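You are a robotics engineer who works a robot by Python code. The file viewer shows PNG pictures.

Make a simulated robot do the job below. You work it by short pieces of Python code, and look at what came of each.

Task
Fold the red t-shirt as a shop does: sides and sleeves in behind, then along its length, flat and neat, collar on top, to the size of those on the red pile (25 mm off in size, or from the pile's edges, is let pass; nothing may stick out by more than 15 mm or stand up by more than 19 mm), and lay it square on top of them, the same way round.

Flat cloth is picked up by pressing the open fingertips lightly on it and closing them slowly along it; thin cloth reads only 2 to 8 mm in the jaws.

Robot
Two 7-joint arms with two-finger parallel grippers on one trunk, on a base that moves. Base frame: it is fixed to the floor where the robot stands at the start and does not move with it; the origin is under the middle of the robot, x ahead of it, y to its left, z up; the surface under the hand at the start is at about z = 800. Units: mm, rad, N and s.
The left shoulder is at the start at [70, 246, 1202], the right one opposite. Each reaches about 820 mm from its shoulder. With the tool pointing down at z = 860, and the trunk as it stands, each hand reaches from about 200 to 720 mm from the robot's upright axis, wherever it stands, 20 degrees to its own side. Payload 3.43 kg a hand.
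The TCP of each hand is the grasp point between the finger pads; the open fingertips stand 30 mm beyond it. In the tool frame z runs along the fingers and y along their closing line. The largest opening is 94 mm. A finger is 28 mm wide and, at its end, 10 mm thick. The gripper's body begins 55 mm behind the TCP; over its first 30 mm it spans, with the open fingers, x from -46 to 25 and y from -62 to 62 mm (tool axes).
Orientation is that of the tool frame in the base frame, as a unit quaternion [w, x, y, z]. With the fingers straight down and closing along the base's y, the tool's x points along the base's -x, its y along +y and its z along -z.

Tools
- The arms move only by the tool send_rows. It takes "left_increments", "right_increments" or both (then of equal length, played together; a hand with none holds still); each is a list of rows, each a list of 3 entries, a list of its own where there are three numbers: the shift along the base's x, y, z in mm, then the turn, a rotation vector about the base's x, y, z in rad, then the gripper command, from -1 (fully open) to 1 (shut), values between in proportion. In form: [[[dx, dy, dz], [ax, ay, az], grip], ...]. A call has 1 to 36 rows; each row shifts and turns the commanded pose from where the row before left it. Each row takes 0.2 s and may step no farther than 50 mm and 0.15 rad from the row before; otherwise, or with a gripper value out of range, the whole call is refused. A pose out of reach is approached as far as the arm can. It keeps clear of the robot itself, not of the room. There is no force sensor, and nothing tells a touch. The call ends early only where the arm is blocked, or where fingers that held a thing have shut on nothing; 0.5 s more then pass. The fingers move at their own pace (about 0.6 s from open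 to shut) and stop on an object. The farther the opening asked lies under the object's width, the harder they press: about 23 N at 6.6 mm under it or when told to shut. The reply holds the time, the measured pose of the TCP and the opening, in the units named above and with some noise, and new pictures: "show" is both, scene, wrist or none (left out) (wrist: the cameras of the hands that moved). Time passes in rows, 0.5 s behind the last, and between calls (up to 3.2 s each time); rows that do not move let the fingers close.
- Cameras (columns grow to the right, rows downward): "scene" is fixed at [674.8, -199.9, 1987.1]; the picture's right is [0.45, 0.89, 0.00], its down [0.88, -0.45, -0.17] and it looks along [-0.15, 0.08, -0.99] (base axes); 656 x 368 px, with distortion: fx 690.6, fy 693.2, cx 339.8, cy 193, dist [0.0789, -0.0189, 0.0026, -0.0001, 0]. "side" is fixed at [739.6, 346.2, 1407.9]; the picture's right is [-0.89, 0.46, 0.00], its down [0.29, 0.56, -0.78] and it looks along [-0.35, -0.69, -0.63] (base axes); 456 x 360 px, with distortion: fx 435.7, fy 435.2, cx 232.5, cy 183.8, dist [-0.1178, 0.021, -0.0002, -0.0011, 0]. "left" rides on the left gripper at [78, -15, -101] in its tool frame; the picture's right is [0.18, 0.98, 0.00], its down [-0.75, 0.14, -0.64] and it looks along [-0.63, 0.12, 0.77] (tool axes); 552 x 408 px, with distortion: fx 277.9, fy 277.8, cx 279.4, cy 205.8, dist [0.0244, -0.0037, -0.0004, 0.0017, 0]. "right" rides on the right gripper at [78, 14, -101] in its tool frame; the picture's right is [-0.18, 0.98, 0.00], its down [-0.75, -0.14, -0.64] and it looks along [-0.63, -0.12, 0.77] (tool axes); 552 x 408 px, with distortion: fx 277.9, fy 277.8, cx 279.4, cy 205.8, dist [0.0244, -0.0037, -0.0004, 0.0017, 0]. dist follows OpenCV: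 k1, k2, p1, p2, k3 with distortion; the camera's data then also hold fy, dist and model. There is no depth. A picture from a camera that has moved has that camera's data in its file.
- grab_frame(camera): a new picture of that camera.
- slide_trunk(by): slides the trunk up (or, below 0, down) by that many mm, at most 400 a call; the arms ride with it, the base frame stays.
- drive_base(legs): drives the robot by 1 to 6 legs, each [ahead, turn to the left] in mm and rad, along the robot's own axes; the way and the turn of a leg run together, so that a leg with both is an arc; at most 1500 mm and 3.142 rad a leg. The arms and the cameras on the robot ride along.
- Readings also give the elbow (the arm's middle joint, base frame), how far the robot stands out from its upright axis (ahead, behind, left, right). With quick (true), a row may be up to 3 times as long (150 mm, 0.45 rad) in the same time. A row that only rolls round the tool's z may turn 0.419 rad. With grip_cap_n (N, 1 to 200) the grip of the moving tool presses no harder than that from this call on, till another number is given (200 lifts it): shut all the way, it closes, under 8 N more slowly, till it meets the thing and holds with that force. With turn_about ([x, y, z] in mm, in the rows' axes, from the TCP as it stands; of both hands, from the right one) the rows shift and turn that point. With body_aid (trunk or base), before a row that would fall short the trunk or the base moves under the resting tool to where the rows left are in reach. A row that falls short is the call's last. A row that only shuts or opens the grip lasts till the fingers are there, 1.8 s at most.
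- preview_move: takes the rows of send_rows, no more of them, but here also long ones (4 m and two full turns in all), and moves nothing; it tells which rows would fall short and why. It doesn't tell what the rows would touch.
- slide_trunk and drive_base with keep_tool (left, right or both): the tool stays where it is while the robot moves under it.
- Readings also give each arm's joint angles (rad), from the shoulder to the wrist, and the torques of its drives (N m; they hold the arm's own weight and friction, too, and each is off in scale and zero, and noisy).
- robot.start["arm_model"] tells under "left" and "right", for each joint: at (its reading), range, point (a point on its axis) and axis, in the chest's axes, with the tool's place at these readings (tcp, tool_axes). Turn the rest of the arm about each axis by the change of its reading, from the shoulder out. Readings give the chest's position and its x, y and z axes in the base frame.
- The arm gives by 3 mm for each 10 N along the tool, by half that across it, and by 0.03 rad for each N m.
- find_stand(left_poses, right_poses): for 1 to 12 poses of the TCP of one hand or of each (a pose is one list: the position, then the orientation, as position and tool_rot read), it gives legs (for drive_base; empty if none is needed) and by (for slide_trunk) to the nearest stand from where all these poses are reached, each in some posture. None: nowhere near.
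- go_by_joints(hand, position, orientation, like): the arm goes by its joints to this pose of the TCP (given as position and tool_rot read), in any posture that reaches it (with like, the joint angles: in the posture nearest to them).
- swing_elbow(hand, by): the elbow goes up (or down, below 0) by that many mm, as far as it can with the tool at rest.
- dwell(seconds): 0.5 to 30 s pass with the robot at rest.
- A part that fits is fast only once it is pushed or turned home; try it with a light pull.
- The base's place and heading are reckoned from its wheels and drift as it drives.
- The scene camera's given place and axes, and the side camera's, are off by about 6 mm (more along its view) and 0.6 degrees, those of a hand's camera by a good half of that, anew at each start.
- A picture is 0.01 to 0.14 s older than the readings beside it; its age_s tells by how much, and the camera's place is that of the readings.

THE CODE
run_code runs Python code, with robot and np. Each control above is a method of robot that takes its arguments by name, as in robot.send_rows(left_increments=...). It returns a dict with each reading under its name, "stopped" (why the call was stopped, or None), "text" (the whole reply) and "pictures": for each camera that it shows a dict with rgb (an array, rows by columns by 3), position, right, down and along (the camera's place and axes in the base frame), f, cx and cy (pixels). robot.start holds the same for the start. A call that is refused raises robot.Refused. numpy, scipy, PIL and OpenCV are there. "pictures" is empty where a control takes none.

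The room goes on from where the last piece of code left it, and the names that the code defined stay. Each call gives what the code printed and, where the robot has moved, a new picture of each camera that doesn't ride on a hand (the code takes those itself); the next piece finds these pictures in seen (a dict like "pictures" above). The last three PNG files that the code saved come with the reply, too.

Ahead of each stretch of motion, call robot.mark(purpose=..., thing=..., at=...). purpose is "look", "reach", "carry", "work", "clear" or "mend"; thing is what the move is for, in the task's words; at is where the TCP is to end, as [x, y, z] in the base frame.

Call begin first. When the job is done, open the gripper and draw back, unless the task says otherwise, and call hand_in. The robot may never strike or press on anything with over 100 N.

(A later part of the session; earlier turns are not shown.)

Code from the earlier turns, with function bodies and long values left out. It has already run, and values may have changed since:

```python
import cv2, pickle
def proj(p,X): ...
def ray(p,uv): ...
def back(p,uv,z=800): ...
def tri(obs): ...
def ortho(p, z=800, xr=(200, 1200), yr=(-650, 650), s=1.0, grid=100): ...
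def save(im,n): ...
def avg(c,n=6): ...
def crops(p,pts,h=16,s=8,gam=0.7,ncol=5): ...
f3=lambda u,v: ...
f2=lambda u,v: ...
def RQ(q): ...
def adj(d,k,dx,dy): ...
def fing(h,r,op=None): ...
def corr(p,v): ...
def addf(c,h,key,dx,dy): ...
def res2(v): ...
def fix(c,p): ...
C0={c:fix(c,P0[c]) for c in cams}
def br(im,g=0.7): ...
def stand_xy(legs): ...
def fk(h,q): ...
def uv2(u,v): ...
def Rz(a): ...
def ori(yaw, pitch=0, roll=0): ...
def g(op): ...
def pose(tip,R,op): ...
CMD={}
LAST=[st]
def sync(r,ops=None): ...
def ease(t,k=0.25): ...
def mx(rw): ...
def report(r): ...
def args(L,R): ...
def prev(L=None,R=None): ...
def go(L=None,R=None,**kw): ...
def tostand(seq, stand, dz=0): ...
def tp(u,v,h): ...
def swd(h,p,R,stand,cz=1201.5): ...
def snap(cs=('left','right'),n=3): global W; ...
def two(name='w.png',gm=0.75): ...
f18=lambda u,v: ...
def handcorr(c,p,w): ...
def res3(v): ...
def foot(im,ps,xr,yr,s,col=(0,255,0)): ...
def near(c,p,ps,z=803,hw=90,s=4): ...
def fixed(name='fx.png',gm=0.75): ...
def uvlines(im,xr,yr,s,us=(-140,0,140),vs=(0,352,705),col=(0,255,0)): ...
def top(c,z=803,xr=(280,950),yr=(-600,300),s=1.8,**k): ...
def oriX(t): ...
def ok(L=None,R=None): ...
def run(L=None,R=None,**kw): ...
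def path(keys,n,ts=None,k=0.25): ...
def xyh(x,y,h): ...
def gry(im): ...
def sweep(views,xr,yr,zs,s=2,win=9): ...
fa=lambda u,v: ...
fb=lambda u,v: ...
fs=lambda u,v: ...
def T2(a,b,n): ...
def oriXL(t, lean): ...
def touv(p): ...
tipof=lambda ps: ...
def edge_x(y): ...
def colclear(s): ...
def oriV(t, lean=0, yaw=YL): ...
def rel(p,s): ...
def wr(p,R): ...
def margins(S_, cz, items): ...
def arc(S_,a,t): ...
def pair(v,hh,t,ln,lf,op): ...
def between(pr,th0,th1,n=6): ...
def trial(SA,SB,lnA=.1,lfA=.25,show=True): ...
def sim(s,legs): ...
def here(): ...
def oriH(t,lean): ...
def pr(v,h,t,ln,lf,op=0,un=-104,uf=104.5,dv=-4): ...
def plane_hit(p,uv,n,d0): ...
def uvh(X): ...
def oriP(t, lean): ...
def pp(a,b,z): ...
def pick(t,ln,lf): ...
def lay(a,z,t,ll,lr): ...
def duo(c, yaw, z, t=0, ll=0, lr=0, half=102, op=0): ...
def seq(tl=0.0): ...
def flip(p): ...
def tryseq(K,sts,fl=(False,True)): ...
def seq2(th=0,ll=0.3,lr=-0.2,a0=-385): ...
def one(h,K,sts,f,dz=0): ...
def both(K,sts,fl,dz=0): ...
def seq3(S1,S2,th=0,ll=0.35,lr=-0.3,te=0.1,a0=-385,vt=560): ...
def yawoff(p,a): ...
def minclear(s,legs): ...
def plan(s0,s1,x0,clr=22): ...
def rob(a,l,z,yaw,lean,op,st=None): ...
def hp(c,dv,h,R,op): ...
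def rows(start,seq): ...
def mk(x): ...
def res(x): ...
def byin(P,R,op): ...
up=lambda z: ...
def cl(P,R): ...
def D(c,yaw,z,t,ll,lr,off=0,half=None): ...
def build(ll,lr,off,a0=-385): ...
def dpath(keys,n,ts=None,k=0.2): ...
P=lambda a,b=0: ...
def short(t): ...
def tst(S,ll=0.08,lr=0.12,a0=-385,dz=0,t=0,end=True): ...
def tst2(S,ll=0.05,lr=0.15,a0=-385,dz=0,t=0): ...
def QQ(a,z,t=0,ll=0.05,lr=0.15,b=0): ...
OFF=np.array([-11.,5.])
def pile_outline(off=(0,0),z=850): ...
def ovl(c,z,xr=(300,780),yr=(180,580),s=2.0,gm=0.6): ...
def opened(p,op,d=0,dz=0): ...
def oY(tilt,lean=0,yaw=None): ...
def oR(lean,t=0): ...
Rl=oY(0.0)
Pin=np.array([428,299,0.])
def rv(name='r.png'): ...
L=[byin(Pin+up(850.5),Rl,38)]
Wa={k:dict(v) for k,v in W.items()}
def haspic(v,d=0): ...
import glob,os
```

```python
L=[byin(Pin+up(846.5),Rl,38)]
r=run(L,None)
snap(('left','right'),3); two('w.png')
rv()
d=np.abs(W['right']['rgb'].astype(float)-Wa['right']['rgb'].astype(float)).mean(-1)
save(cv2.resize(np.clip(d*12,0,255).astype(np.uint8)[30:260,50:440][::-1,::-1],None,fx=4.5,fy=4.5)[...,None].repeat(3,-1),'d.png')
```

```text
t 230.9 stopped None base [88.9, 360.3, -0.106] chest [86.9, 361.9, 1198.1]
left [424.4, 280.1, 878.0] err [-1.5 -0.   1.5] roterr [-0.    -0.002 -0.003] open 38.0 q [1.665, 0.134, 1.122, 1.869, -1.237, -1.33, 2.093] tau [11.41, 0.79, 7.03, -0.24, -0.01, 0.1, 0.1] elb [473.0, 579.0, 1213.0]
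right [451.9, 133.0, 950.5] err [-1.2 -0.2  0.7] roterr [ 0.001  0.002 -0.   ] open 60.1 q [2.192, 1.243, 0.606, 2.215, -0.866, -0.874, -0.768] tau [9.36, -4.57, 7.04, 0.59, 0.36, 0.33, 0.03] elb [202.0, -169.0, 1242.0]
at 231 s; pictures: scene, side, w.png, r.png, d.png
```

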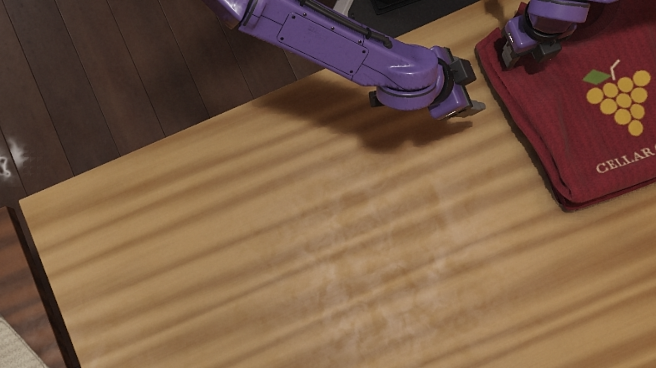

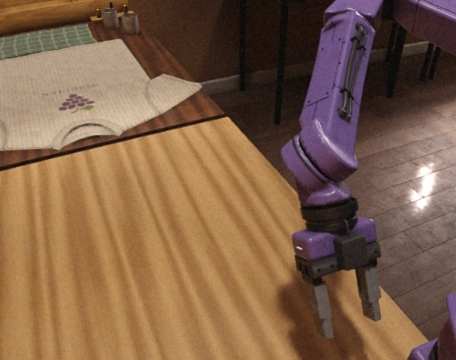

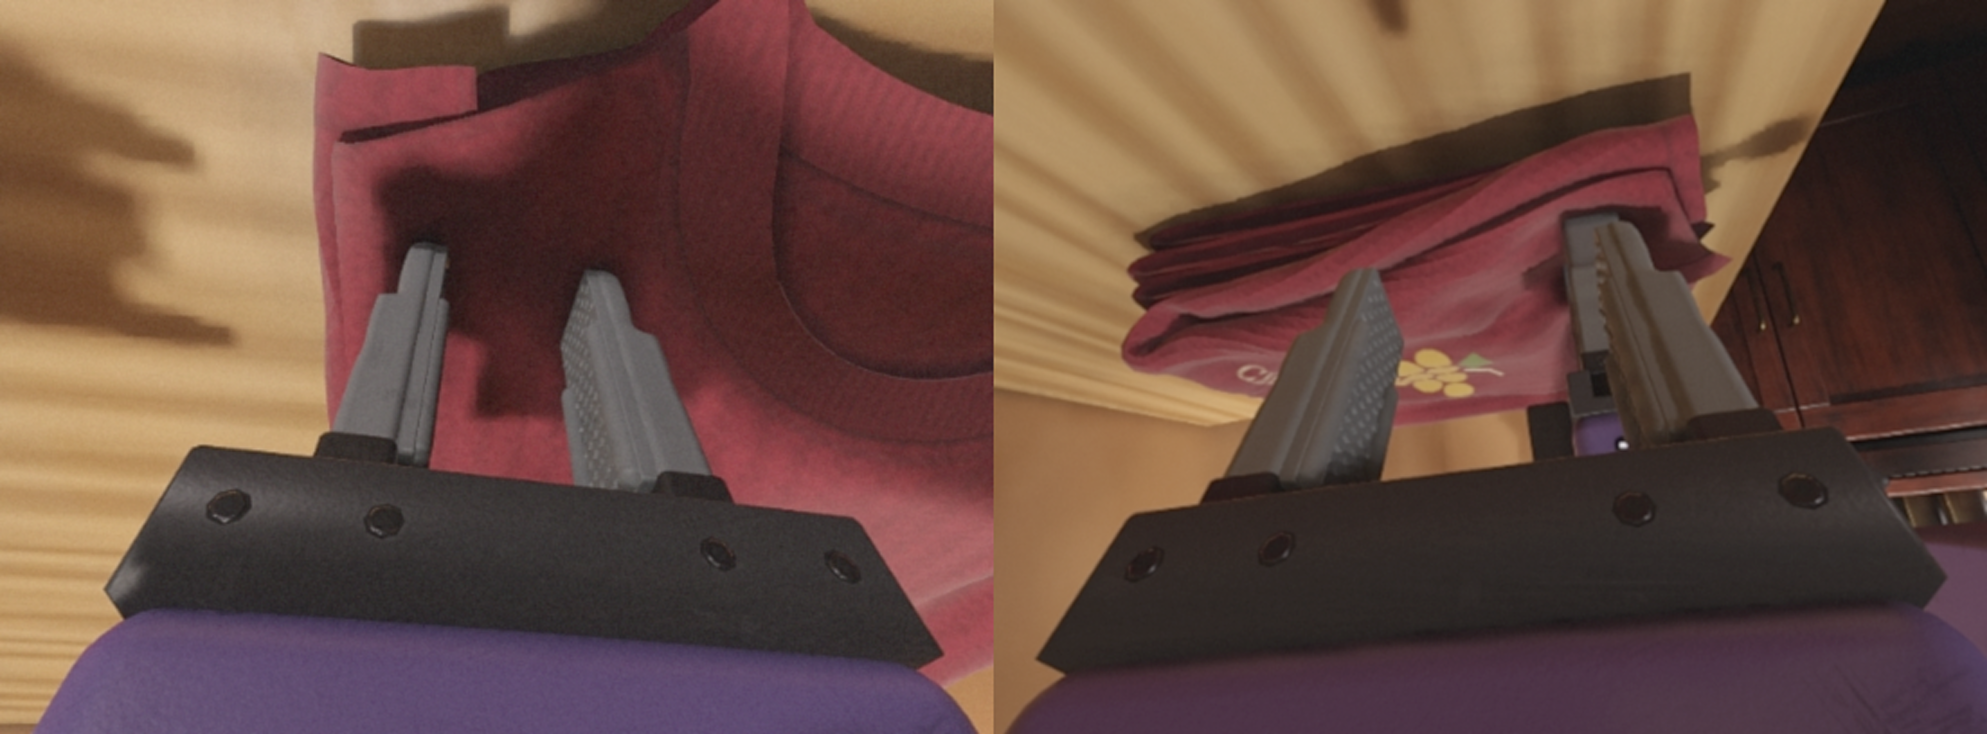

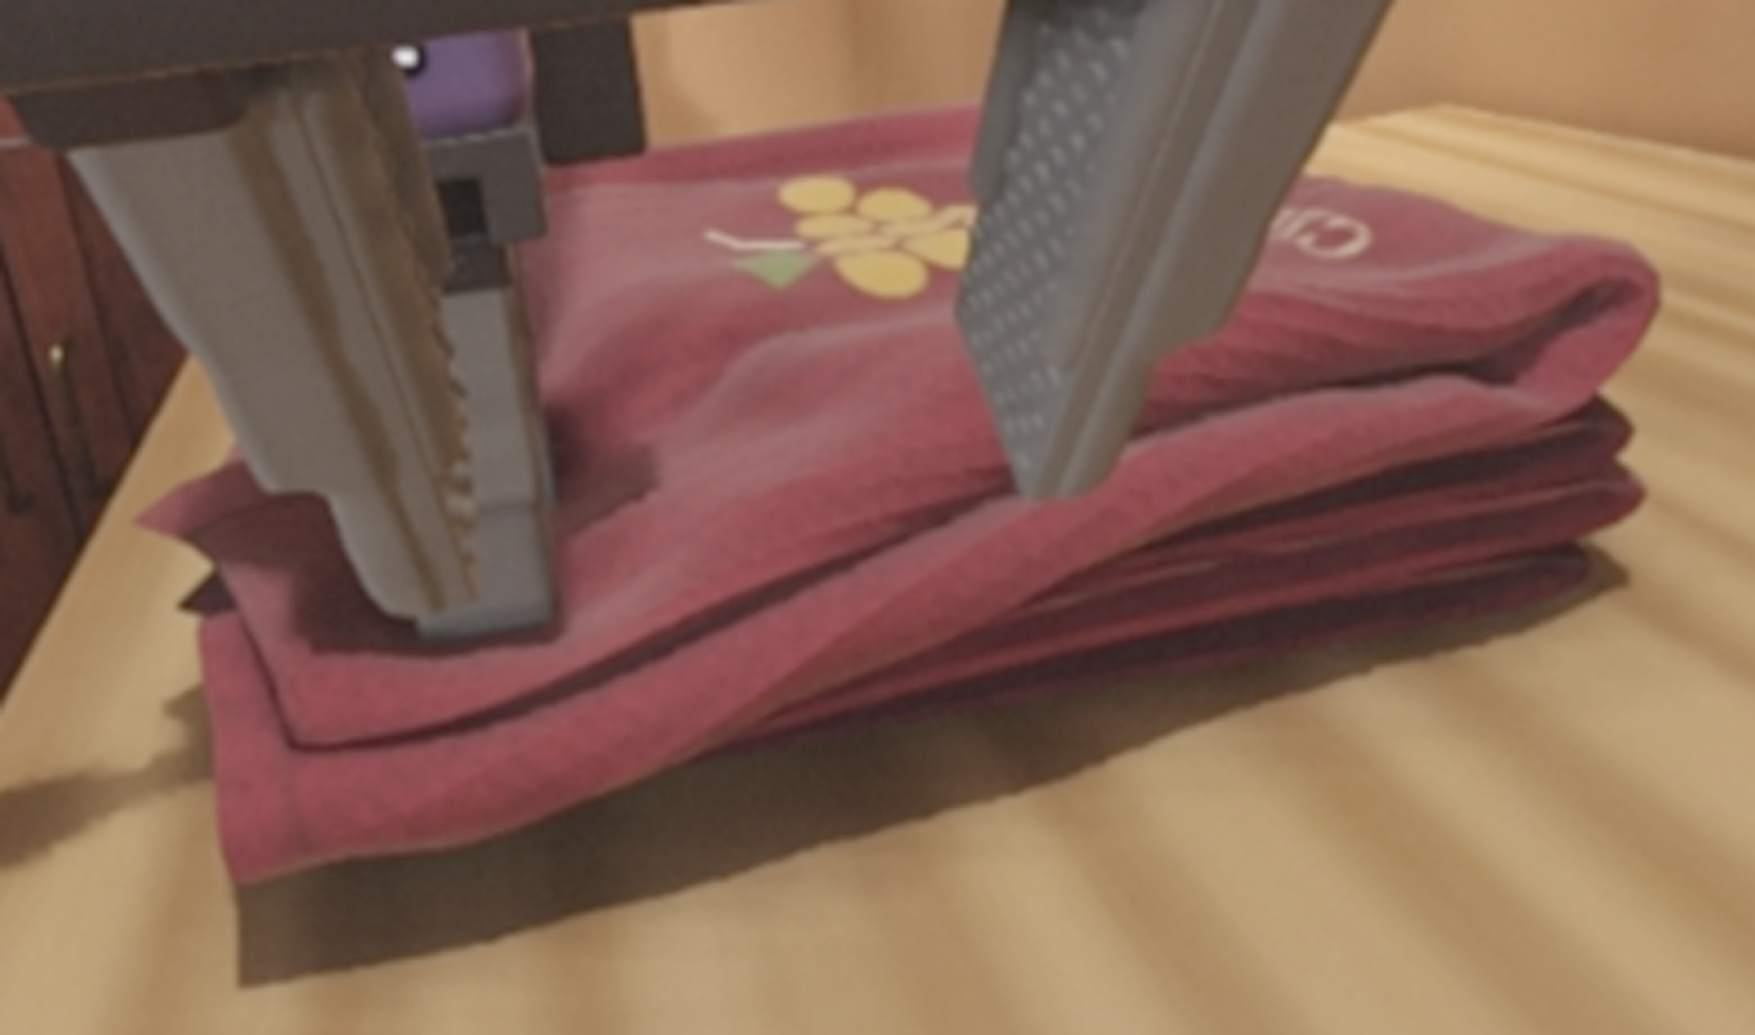

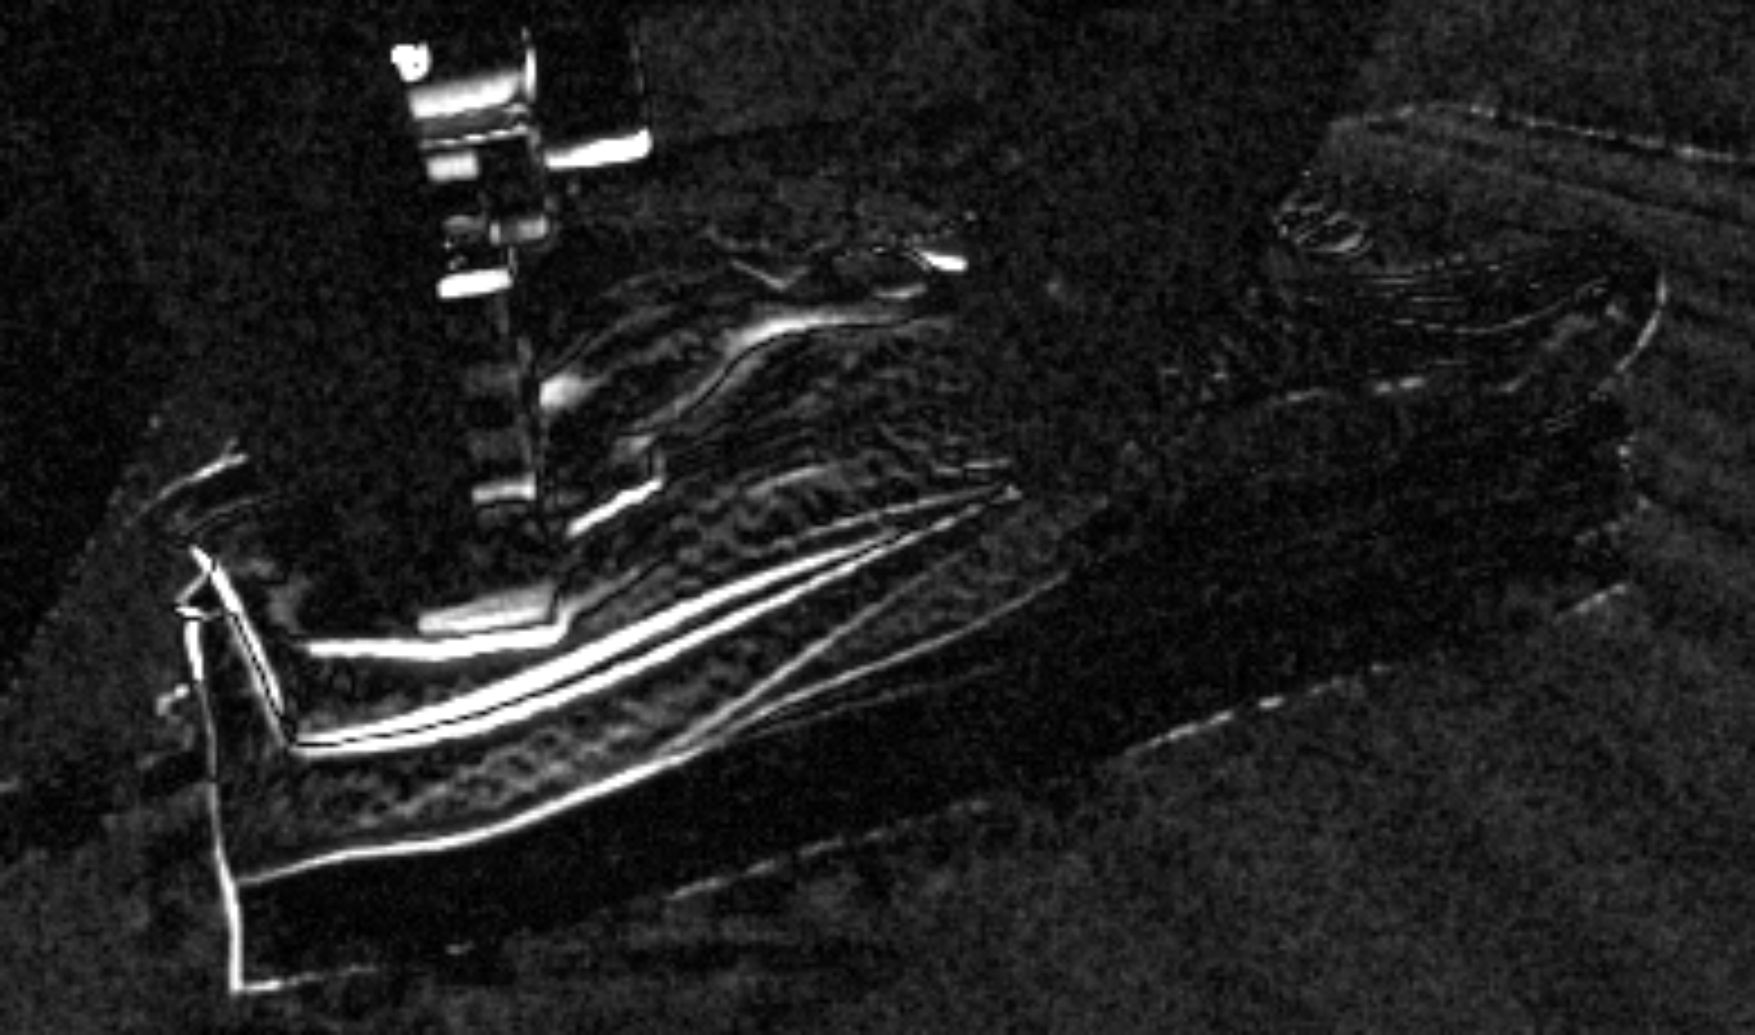

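```python
L=[byin(Pin+up(846.5+dz),Rl,op) for op,dz in((32,0),(26,0),(20,0.3),(14,0.6),(8,1),(0,1.5),(0,1.5))]
r=run(L,None)
snap(('left','right'),3); two('w.png')
rv()
```

```text
t 232.7 stopped None base [88.9, 360.3, -0.106] chest [86.9, 361.8, 1198.1]
left [426.1, 298.7, 879.2] err [-1.9 -0.3  1.2] roterr [-0.002 -0.004 -0.003] open 4.0 q [1.688, 0.19, 1.101, 1.929, -1.257, -1.311, 2.086] tau [11.99, 1.86, 7.14, 0.29, 0.06, -0.02, 0.04] elb [474.0, 596.0, 1219.0]
right [451.9, 132.9, 950.5] err [-1.2 -0.3  0.7] roterr [ 0.001  0.002 -0.   ] open 60.1 q [2.192, 1.243, 0.606, 2.215, -0.866, -0.874, -0.768] tau [9.21, -4.58, 6.79, 0.61, 0.39, 0.3, 0.06] elb [202.0, -169.0, 1242.0]
at 233 s; pictures: scene, side, w.png, r.png
```

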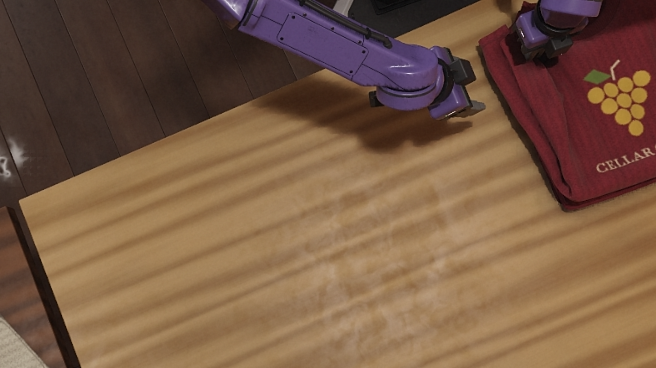

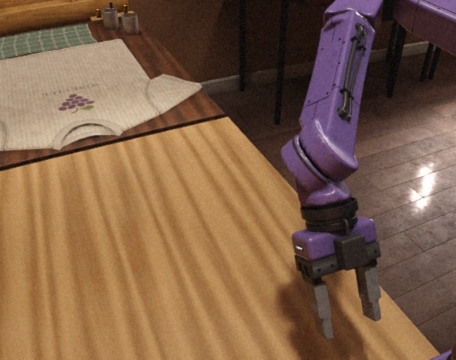

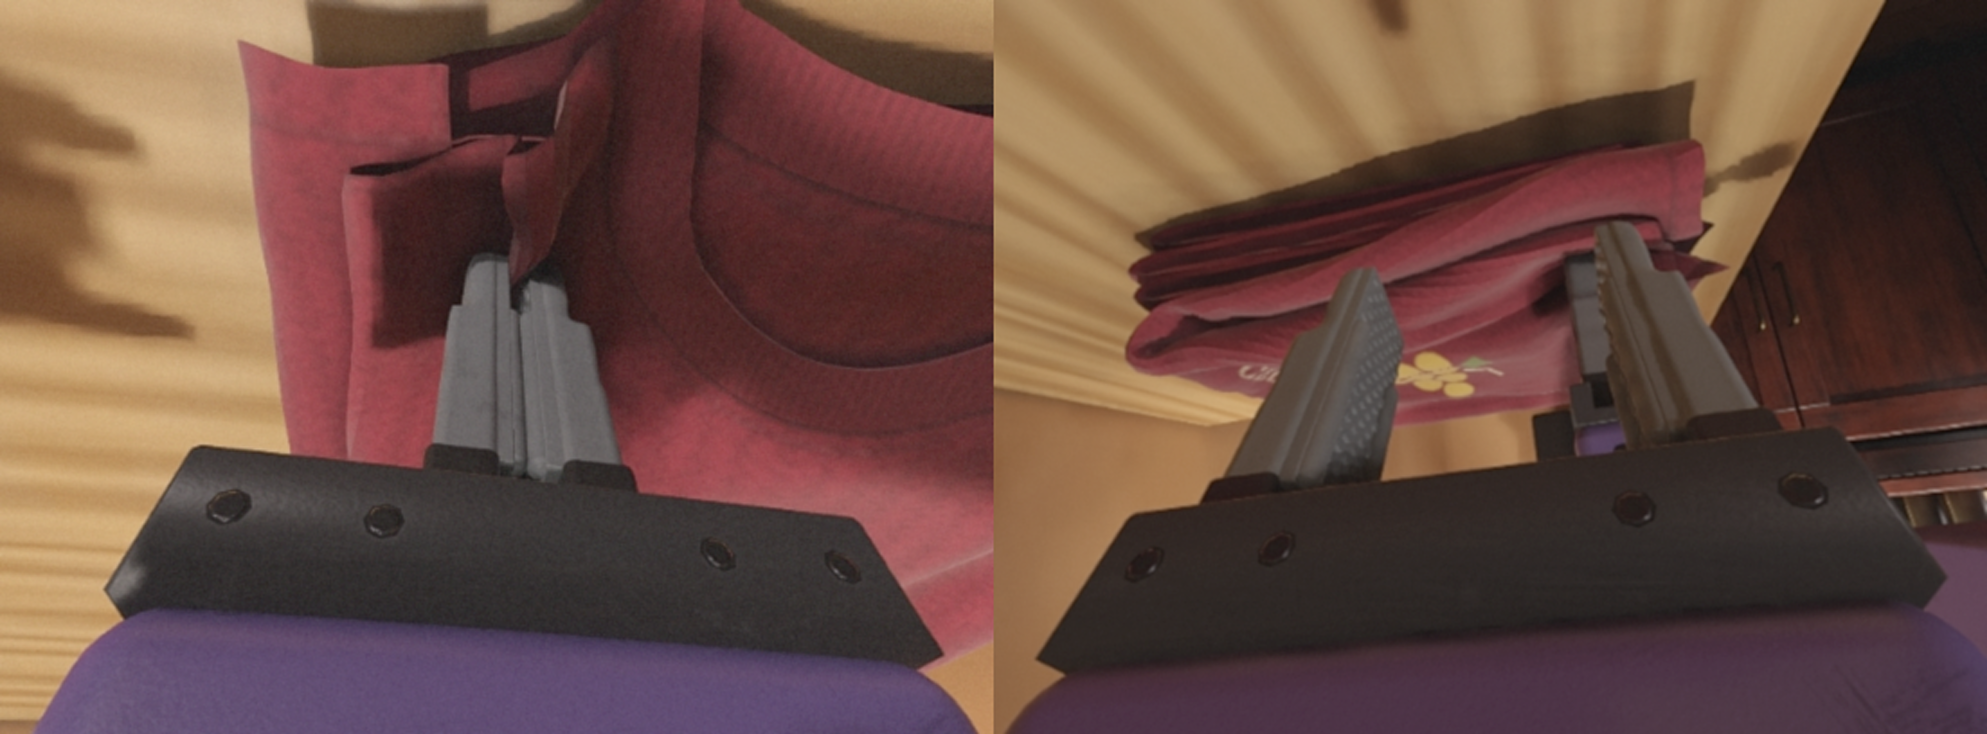

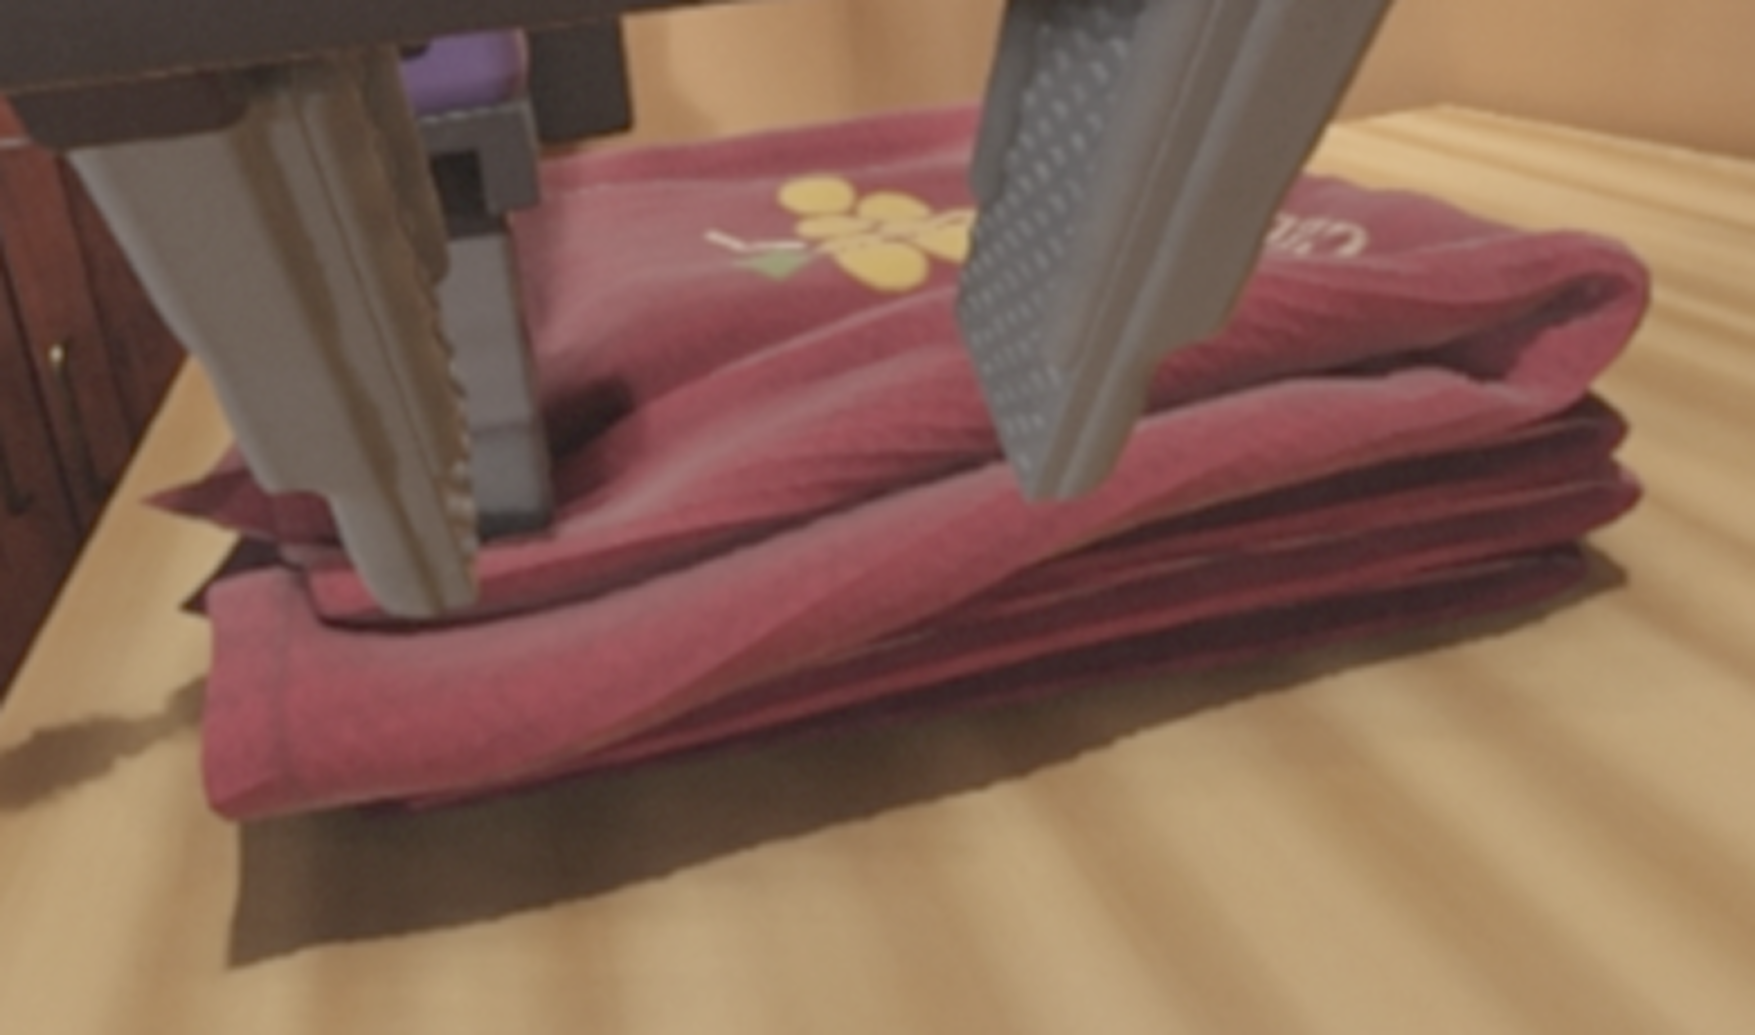

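```python
robot.mark(purpose='mend',thing='red t-shirt',at=[437,360,960])
kL=[CMD['left'],pose([429,303,885],oY(0.12),0),pose([434,322,920],oY(0.4),0),pose([438,345,940],oY(0.65),0)]
L=path(kL,12)
r=run(L,None)
snap(('left','right'),3); two('w.png')
rv()
```

```text
t 235.9 stopped None base [88.9, 360.3, -0.106] chest [87.0, 361.9, 1199.3]
left [437.9, 363.5, 964.8] err [-2.2  0.5  0.9] roterr [-0.003 -0.003 -0.002] open 4.0 q [1.567, 0.972, 1.286, 2.325, -1.37, -0.85, 1.494] tau [10.36, 1.21, 7.19, 1.58, 0.23, 0.59, 0.03] elb [393.0, 801.0, 1190.0]
right [452.0, 133.1, 950.6] err [-1.1 -0.1  0.8] roterr [ 0.001  0.002 -0.   ] open 60.1 q [2.189, 1.241, 0.606, 2.215, -0.866, -0.871, -0.771] tau [9.22, -4.45, 6.94, 0.44, 0.3, 0.39, 0.02] elb [203.0, -169.0, 1243.0]
at 236 s; pictures: scene, side, w.png, r.png
```

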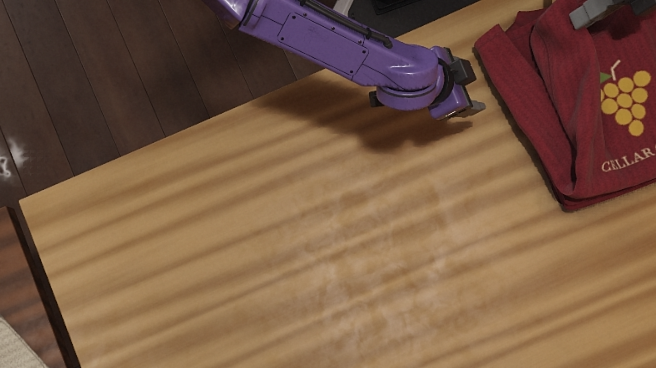

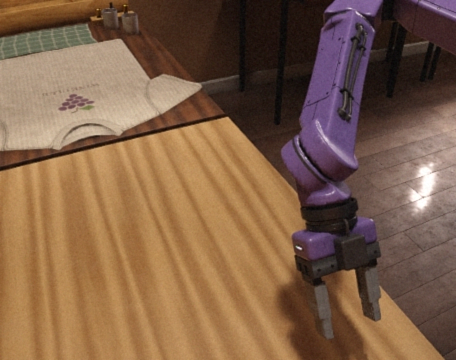

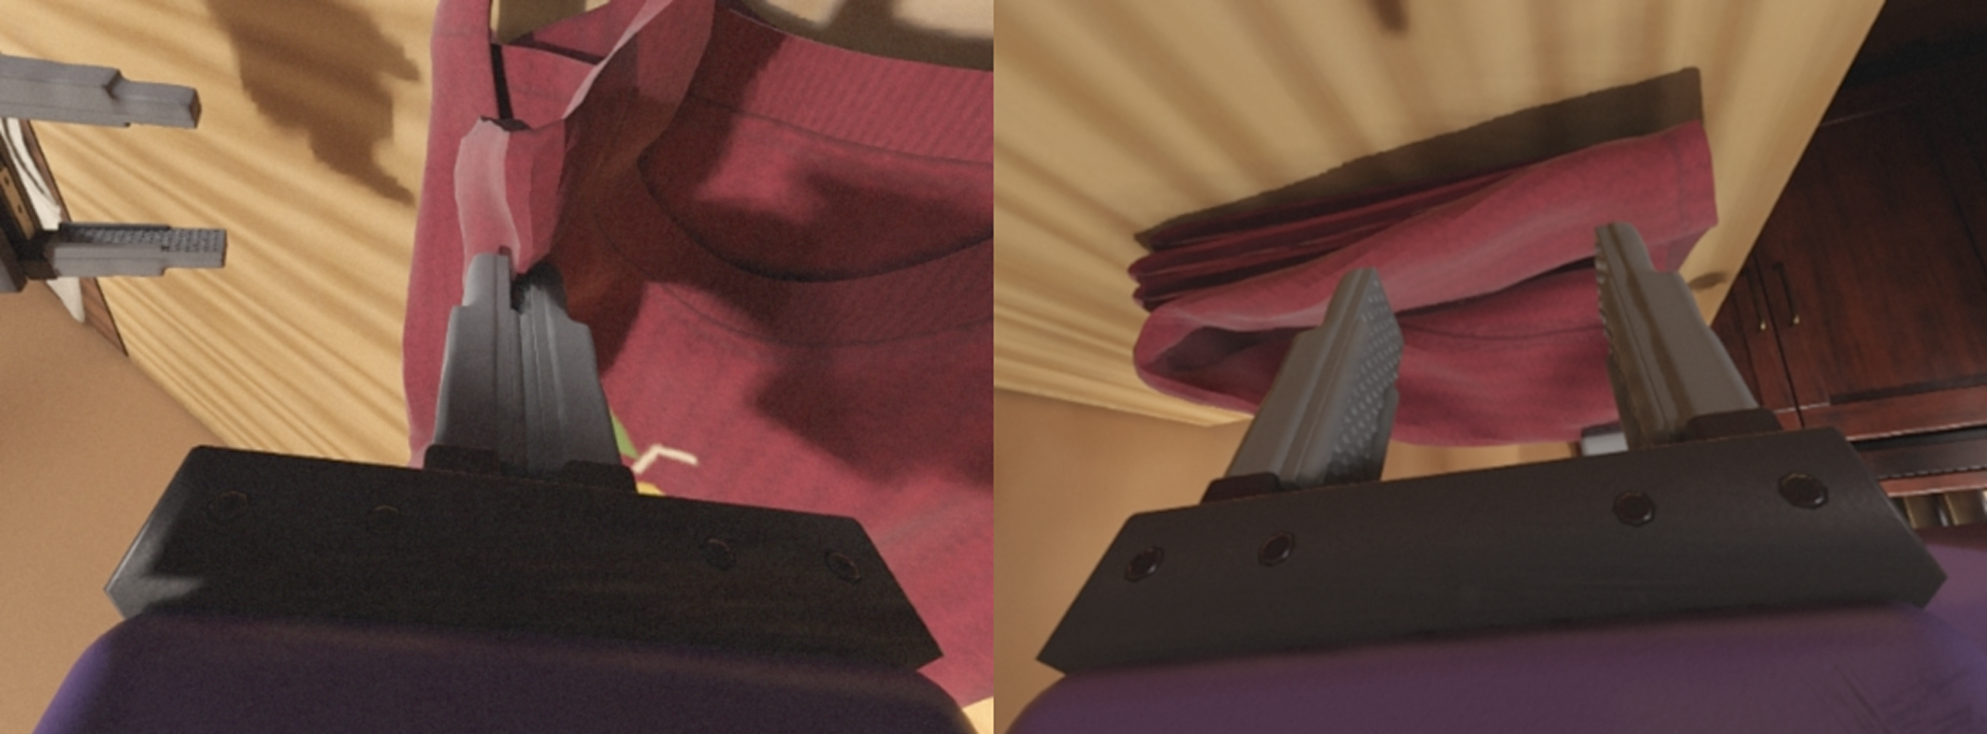

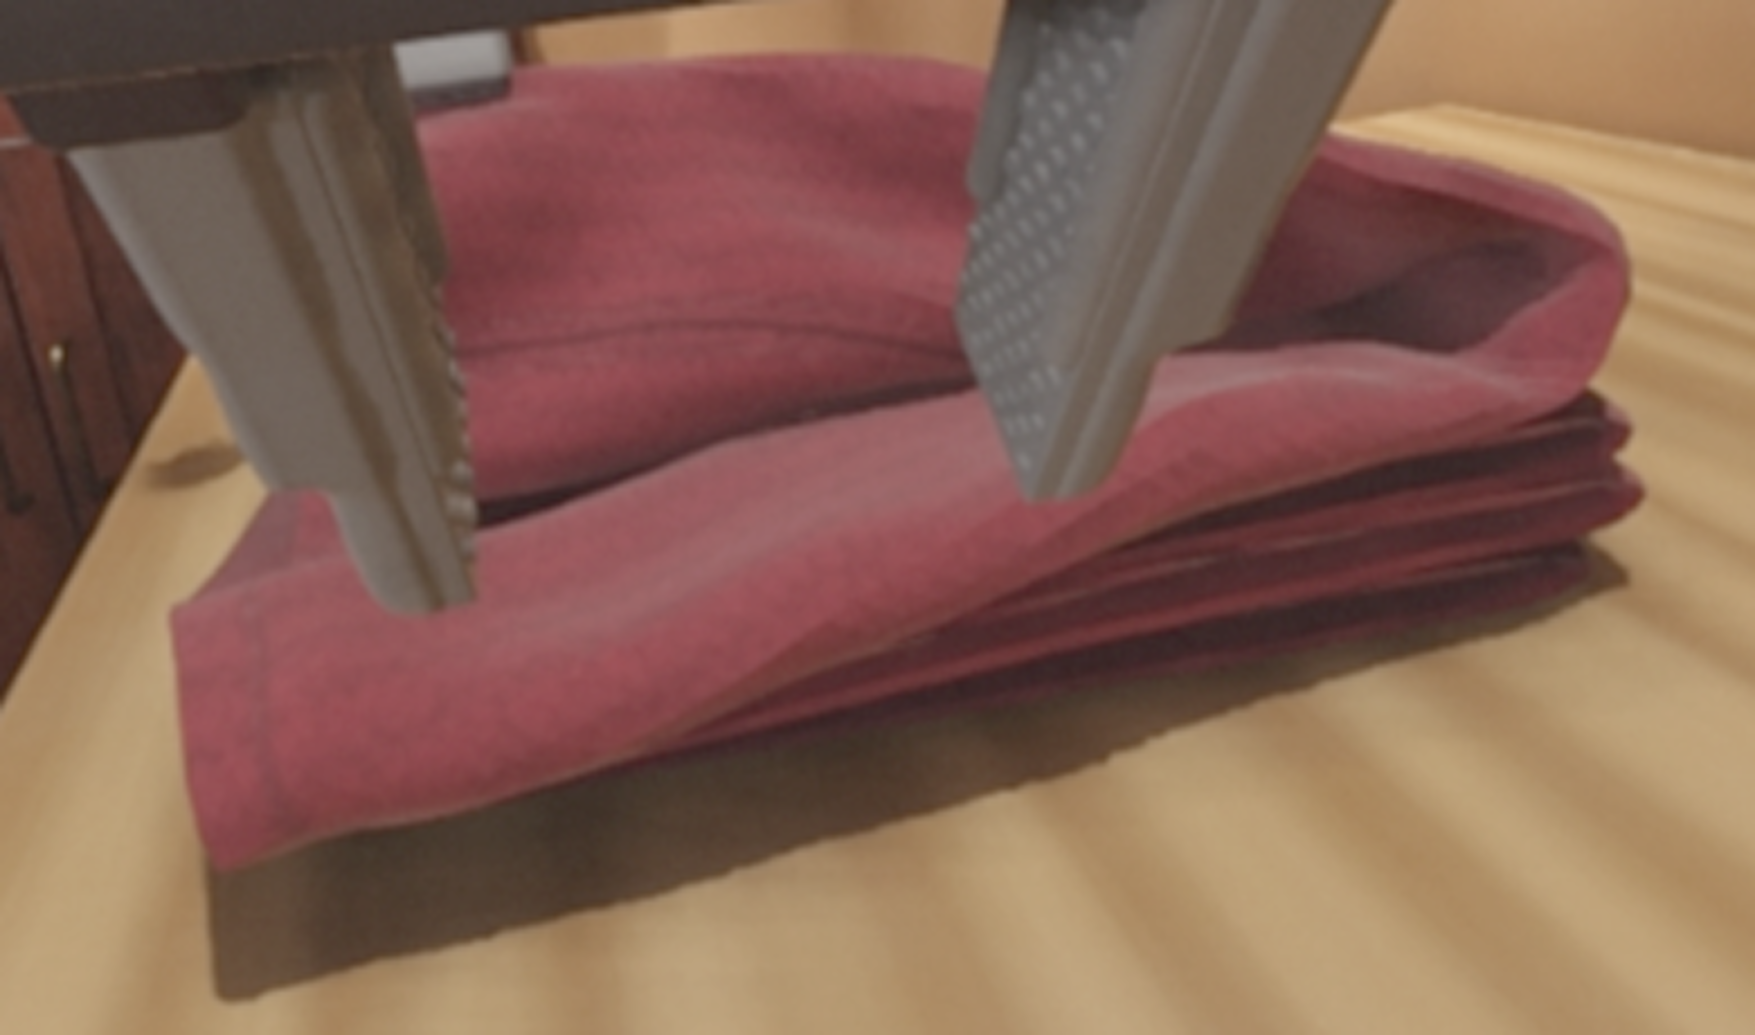

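```python
snap(('left','right','scene'),5)
save(np.hstack([ovl('scene',860,(330,760),(170,450),3.0),ovl('left',860,(330,760),(170,450),3.0)]),'o.png')
save(cv2.resize(br(W['scene']['rgb'][0:230,450:656],0.55),None,fx=5,fy=5,interpolation=cv2.INTER_CUBIC),'b.png')
save(cv2.resize(br(W['left']['rgb'][0:270,190:440],0.6),None,fx=4.5,fy=4.5,interpolation=cv2.INTER_CUBIC),'l.png')
```

```text
at 236 s; pictures: o.png, b.png, l.png
```

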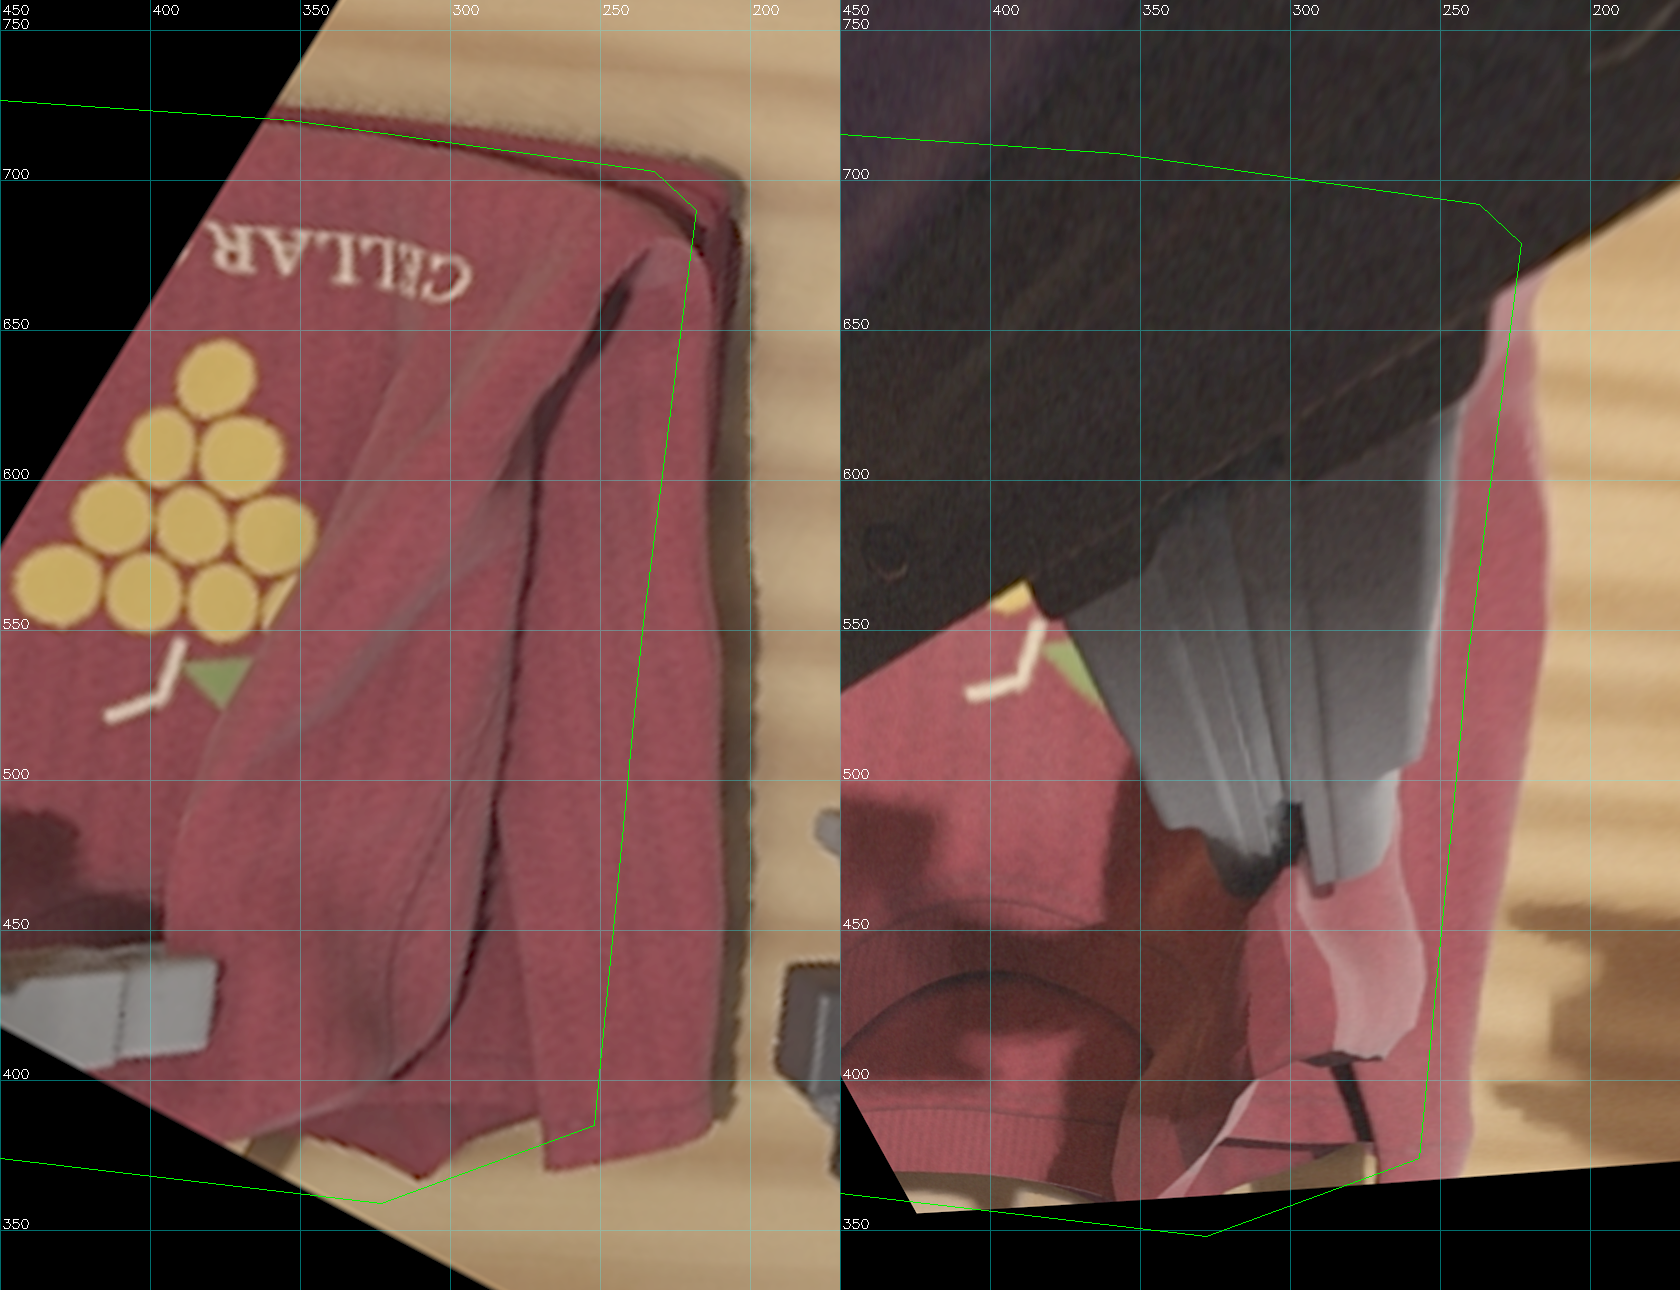

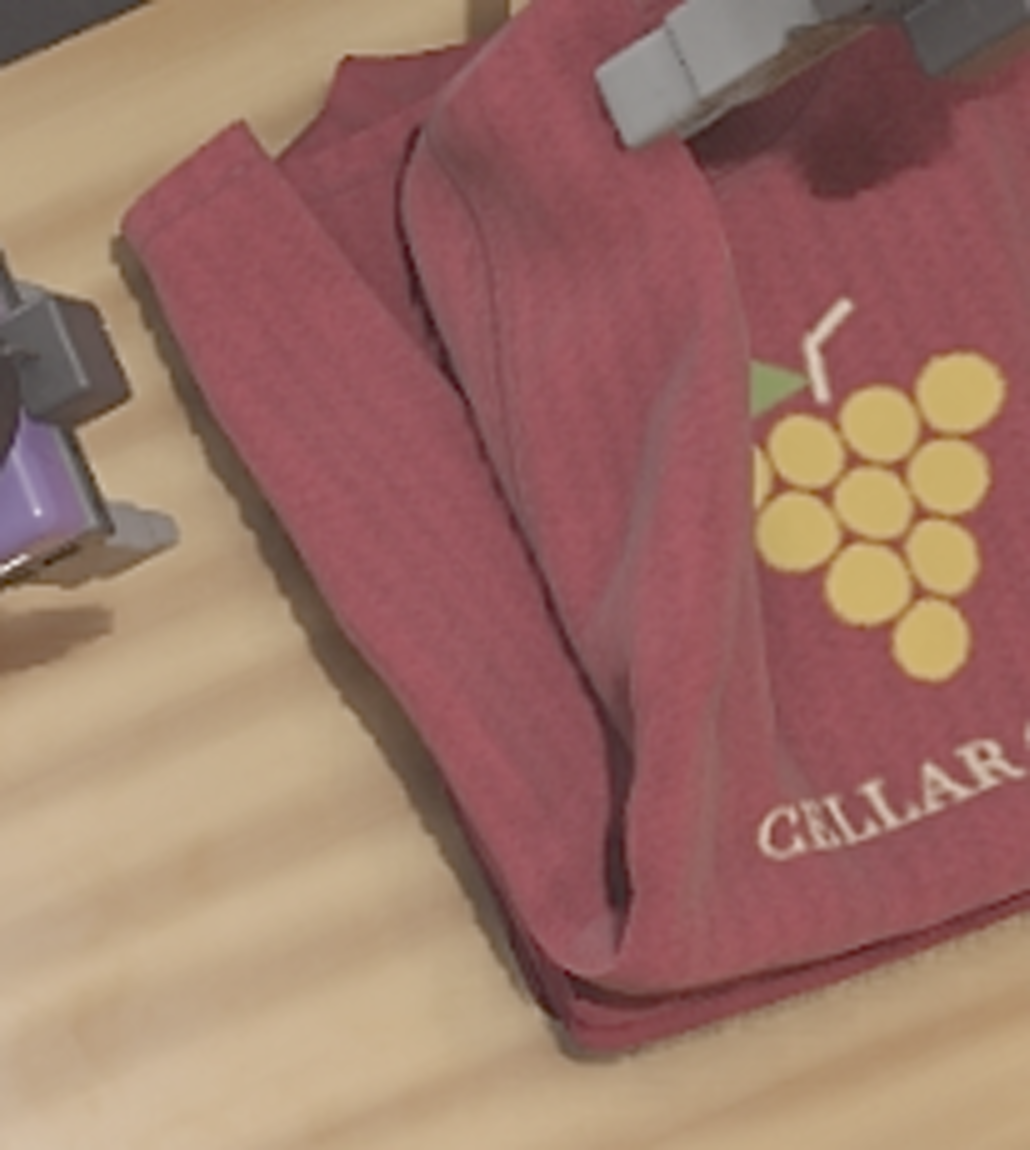

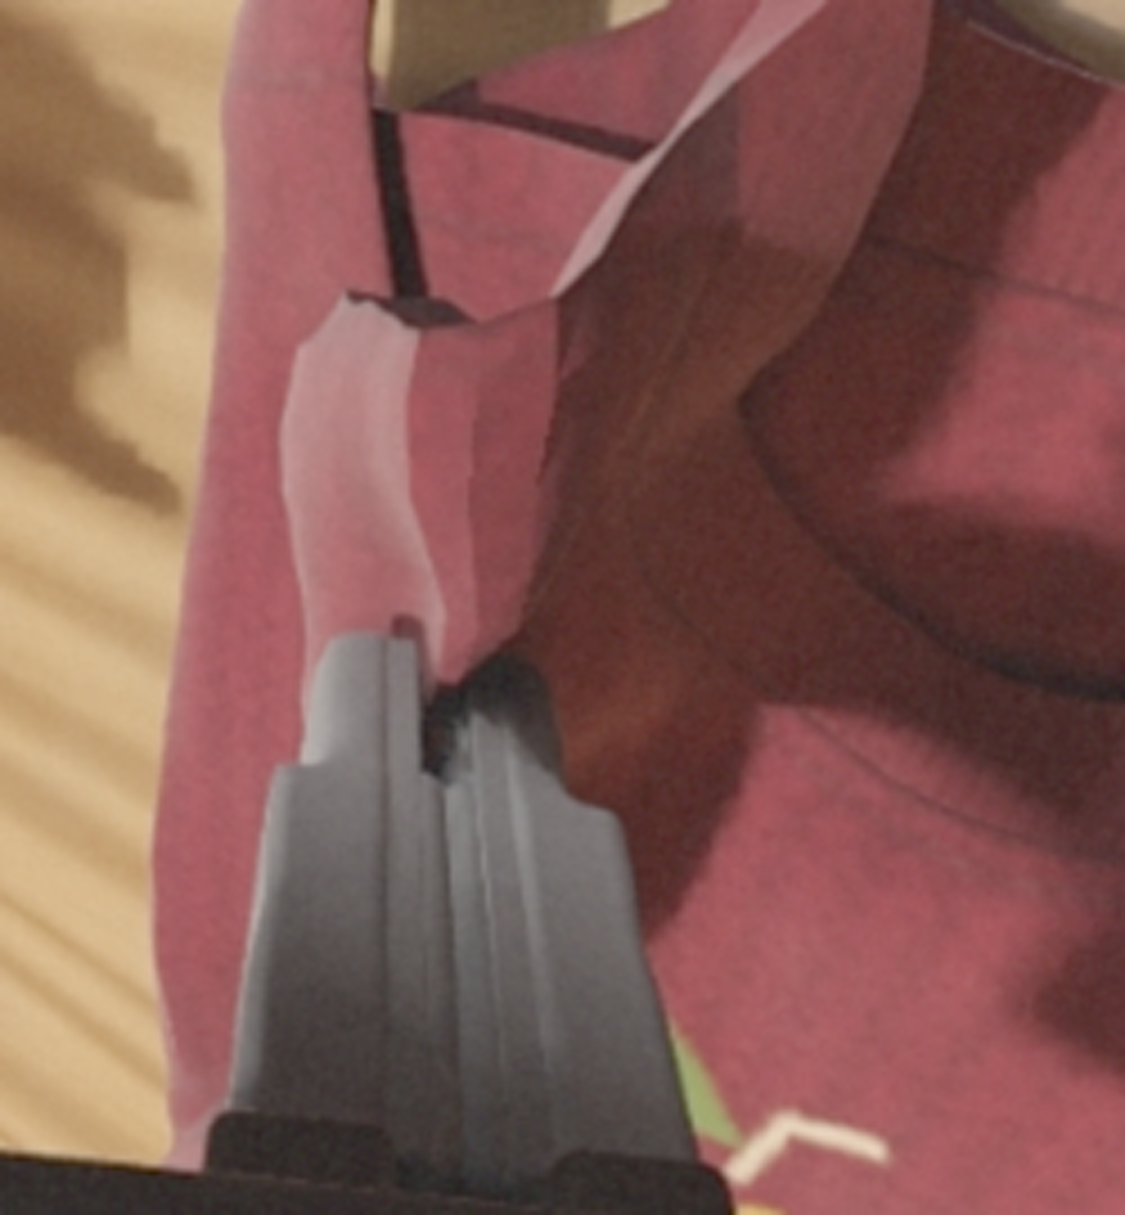

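```python
def rpx(u,v): return (439-((u+0.5)/4.5-0.5), 259-((v+0.5)/4.5-0.5))
def spx(u,v): return (450+(u+0.5)/5-0.5,(v+0.5)/5-0.5)
So=dict(W['scene']); So['position']=np.array(So['position'])+np.r_[OFF,0]
for nm,a,b in(('inner corner',(172,610),(243,122)),('outer corner',(222,868),(122,215)),('inner stitch',(258,578),(268,158))):
    print(nm,tri([(W['right'],rpx(*a)),(So,spx(*b))]))
# flap inner edge (right cam silhouette) vs scene edge: scan heights
def curve(p,pts,z): return np.array([plane_hit(p,uv,np.array([0,0,1.]),z) for uv in pts])
eS=[spx(*q) for q in((243,122),(300,195),(380,305),(455,395),(510,510),(570,640))]
eR=[rpx(*q) for q in((172,610),(330,560),(480,532),(600,490),(720,443),(850,415),(960,390))]
for z in(855,862,869,876,883):
    a=curve(So,eS,z); b=curve(W['right'],eR,z)
    print(z,[ (int(q[0]),int(q[1]),int(np.interp(q[0],a[:,0],a[:,1]))) for q in b])
```

```text
inner corner (array([359.57098037, 274.28829884, 857.12975375]), [array([ 0.3, -0.1]), array([0. , 0.1])])
outer corner (array([364.08401488, 233.62030244, 824.53152913]), [array([ 4.4, -0.7]), array([0.9, 1.7])])
inner stitch (array([376.42379582, 274.17063434, 860.13176988]), [array([ 1.2, -0.1]), array([0.3, 0.6])])
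855 [(358, 278, 275), (390, 284, 279), (423, 281, 282), (453, 289, 286), (485, 300, 289), (520, 299, 286), (552, 300, 282)]
862 [(362, 264, 272), (392, 270, 276), (424, 267, 279), (451, 274, 283), (482, 285, 286), (515, 285, 283), (545, 285, 280)]
869 [(365, 251, 269), (394, 256, 273), (424, 254, 276), (450, 260, 279), (479, 270, 284), (510, 270, 281), (538, 271, 278)]
876 [(368, 237, 267), (396, 243, 270), (424, 240, 273), (448, 246, 276), (476, 256, 280), (505, 255, 279), (532, 256, 276)]
883 [(372, 224, 264), (397, 229, 267), (424, 226, 270), (447, 232, 272), (473, 241, 277), (500, 241, 276), (525, 241, 274)]
at 236 s; pictures: none, as the robot has not moved
```

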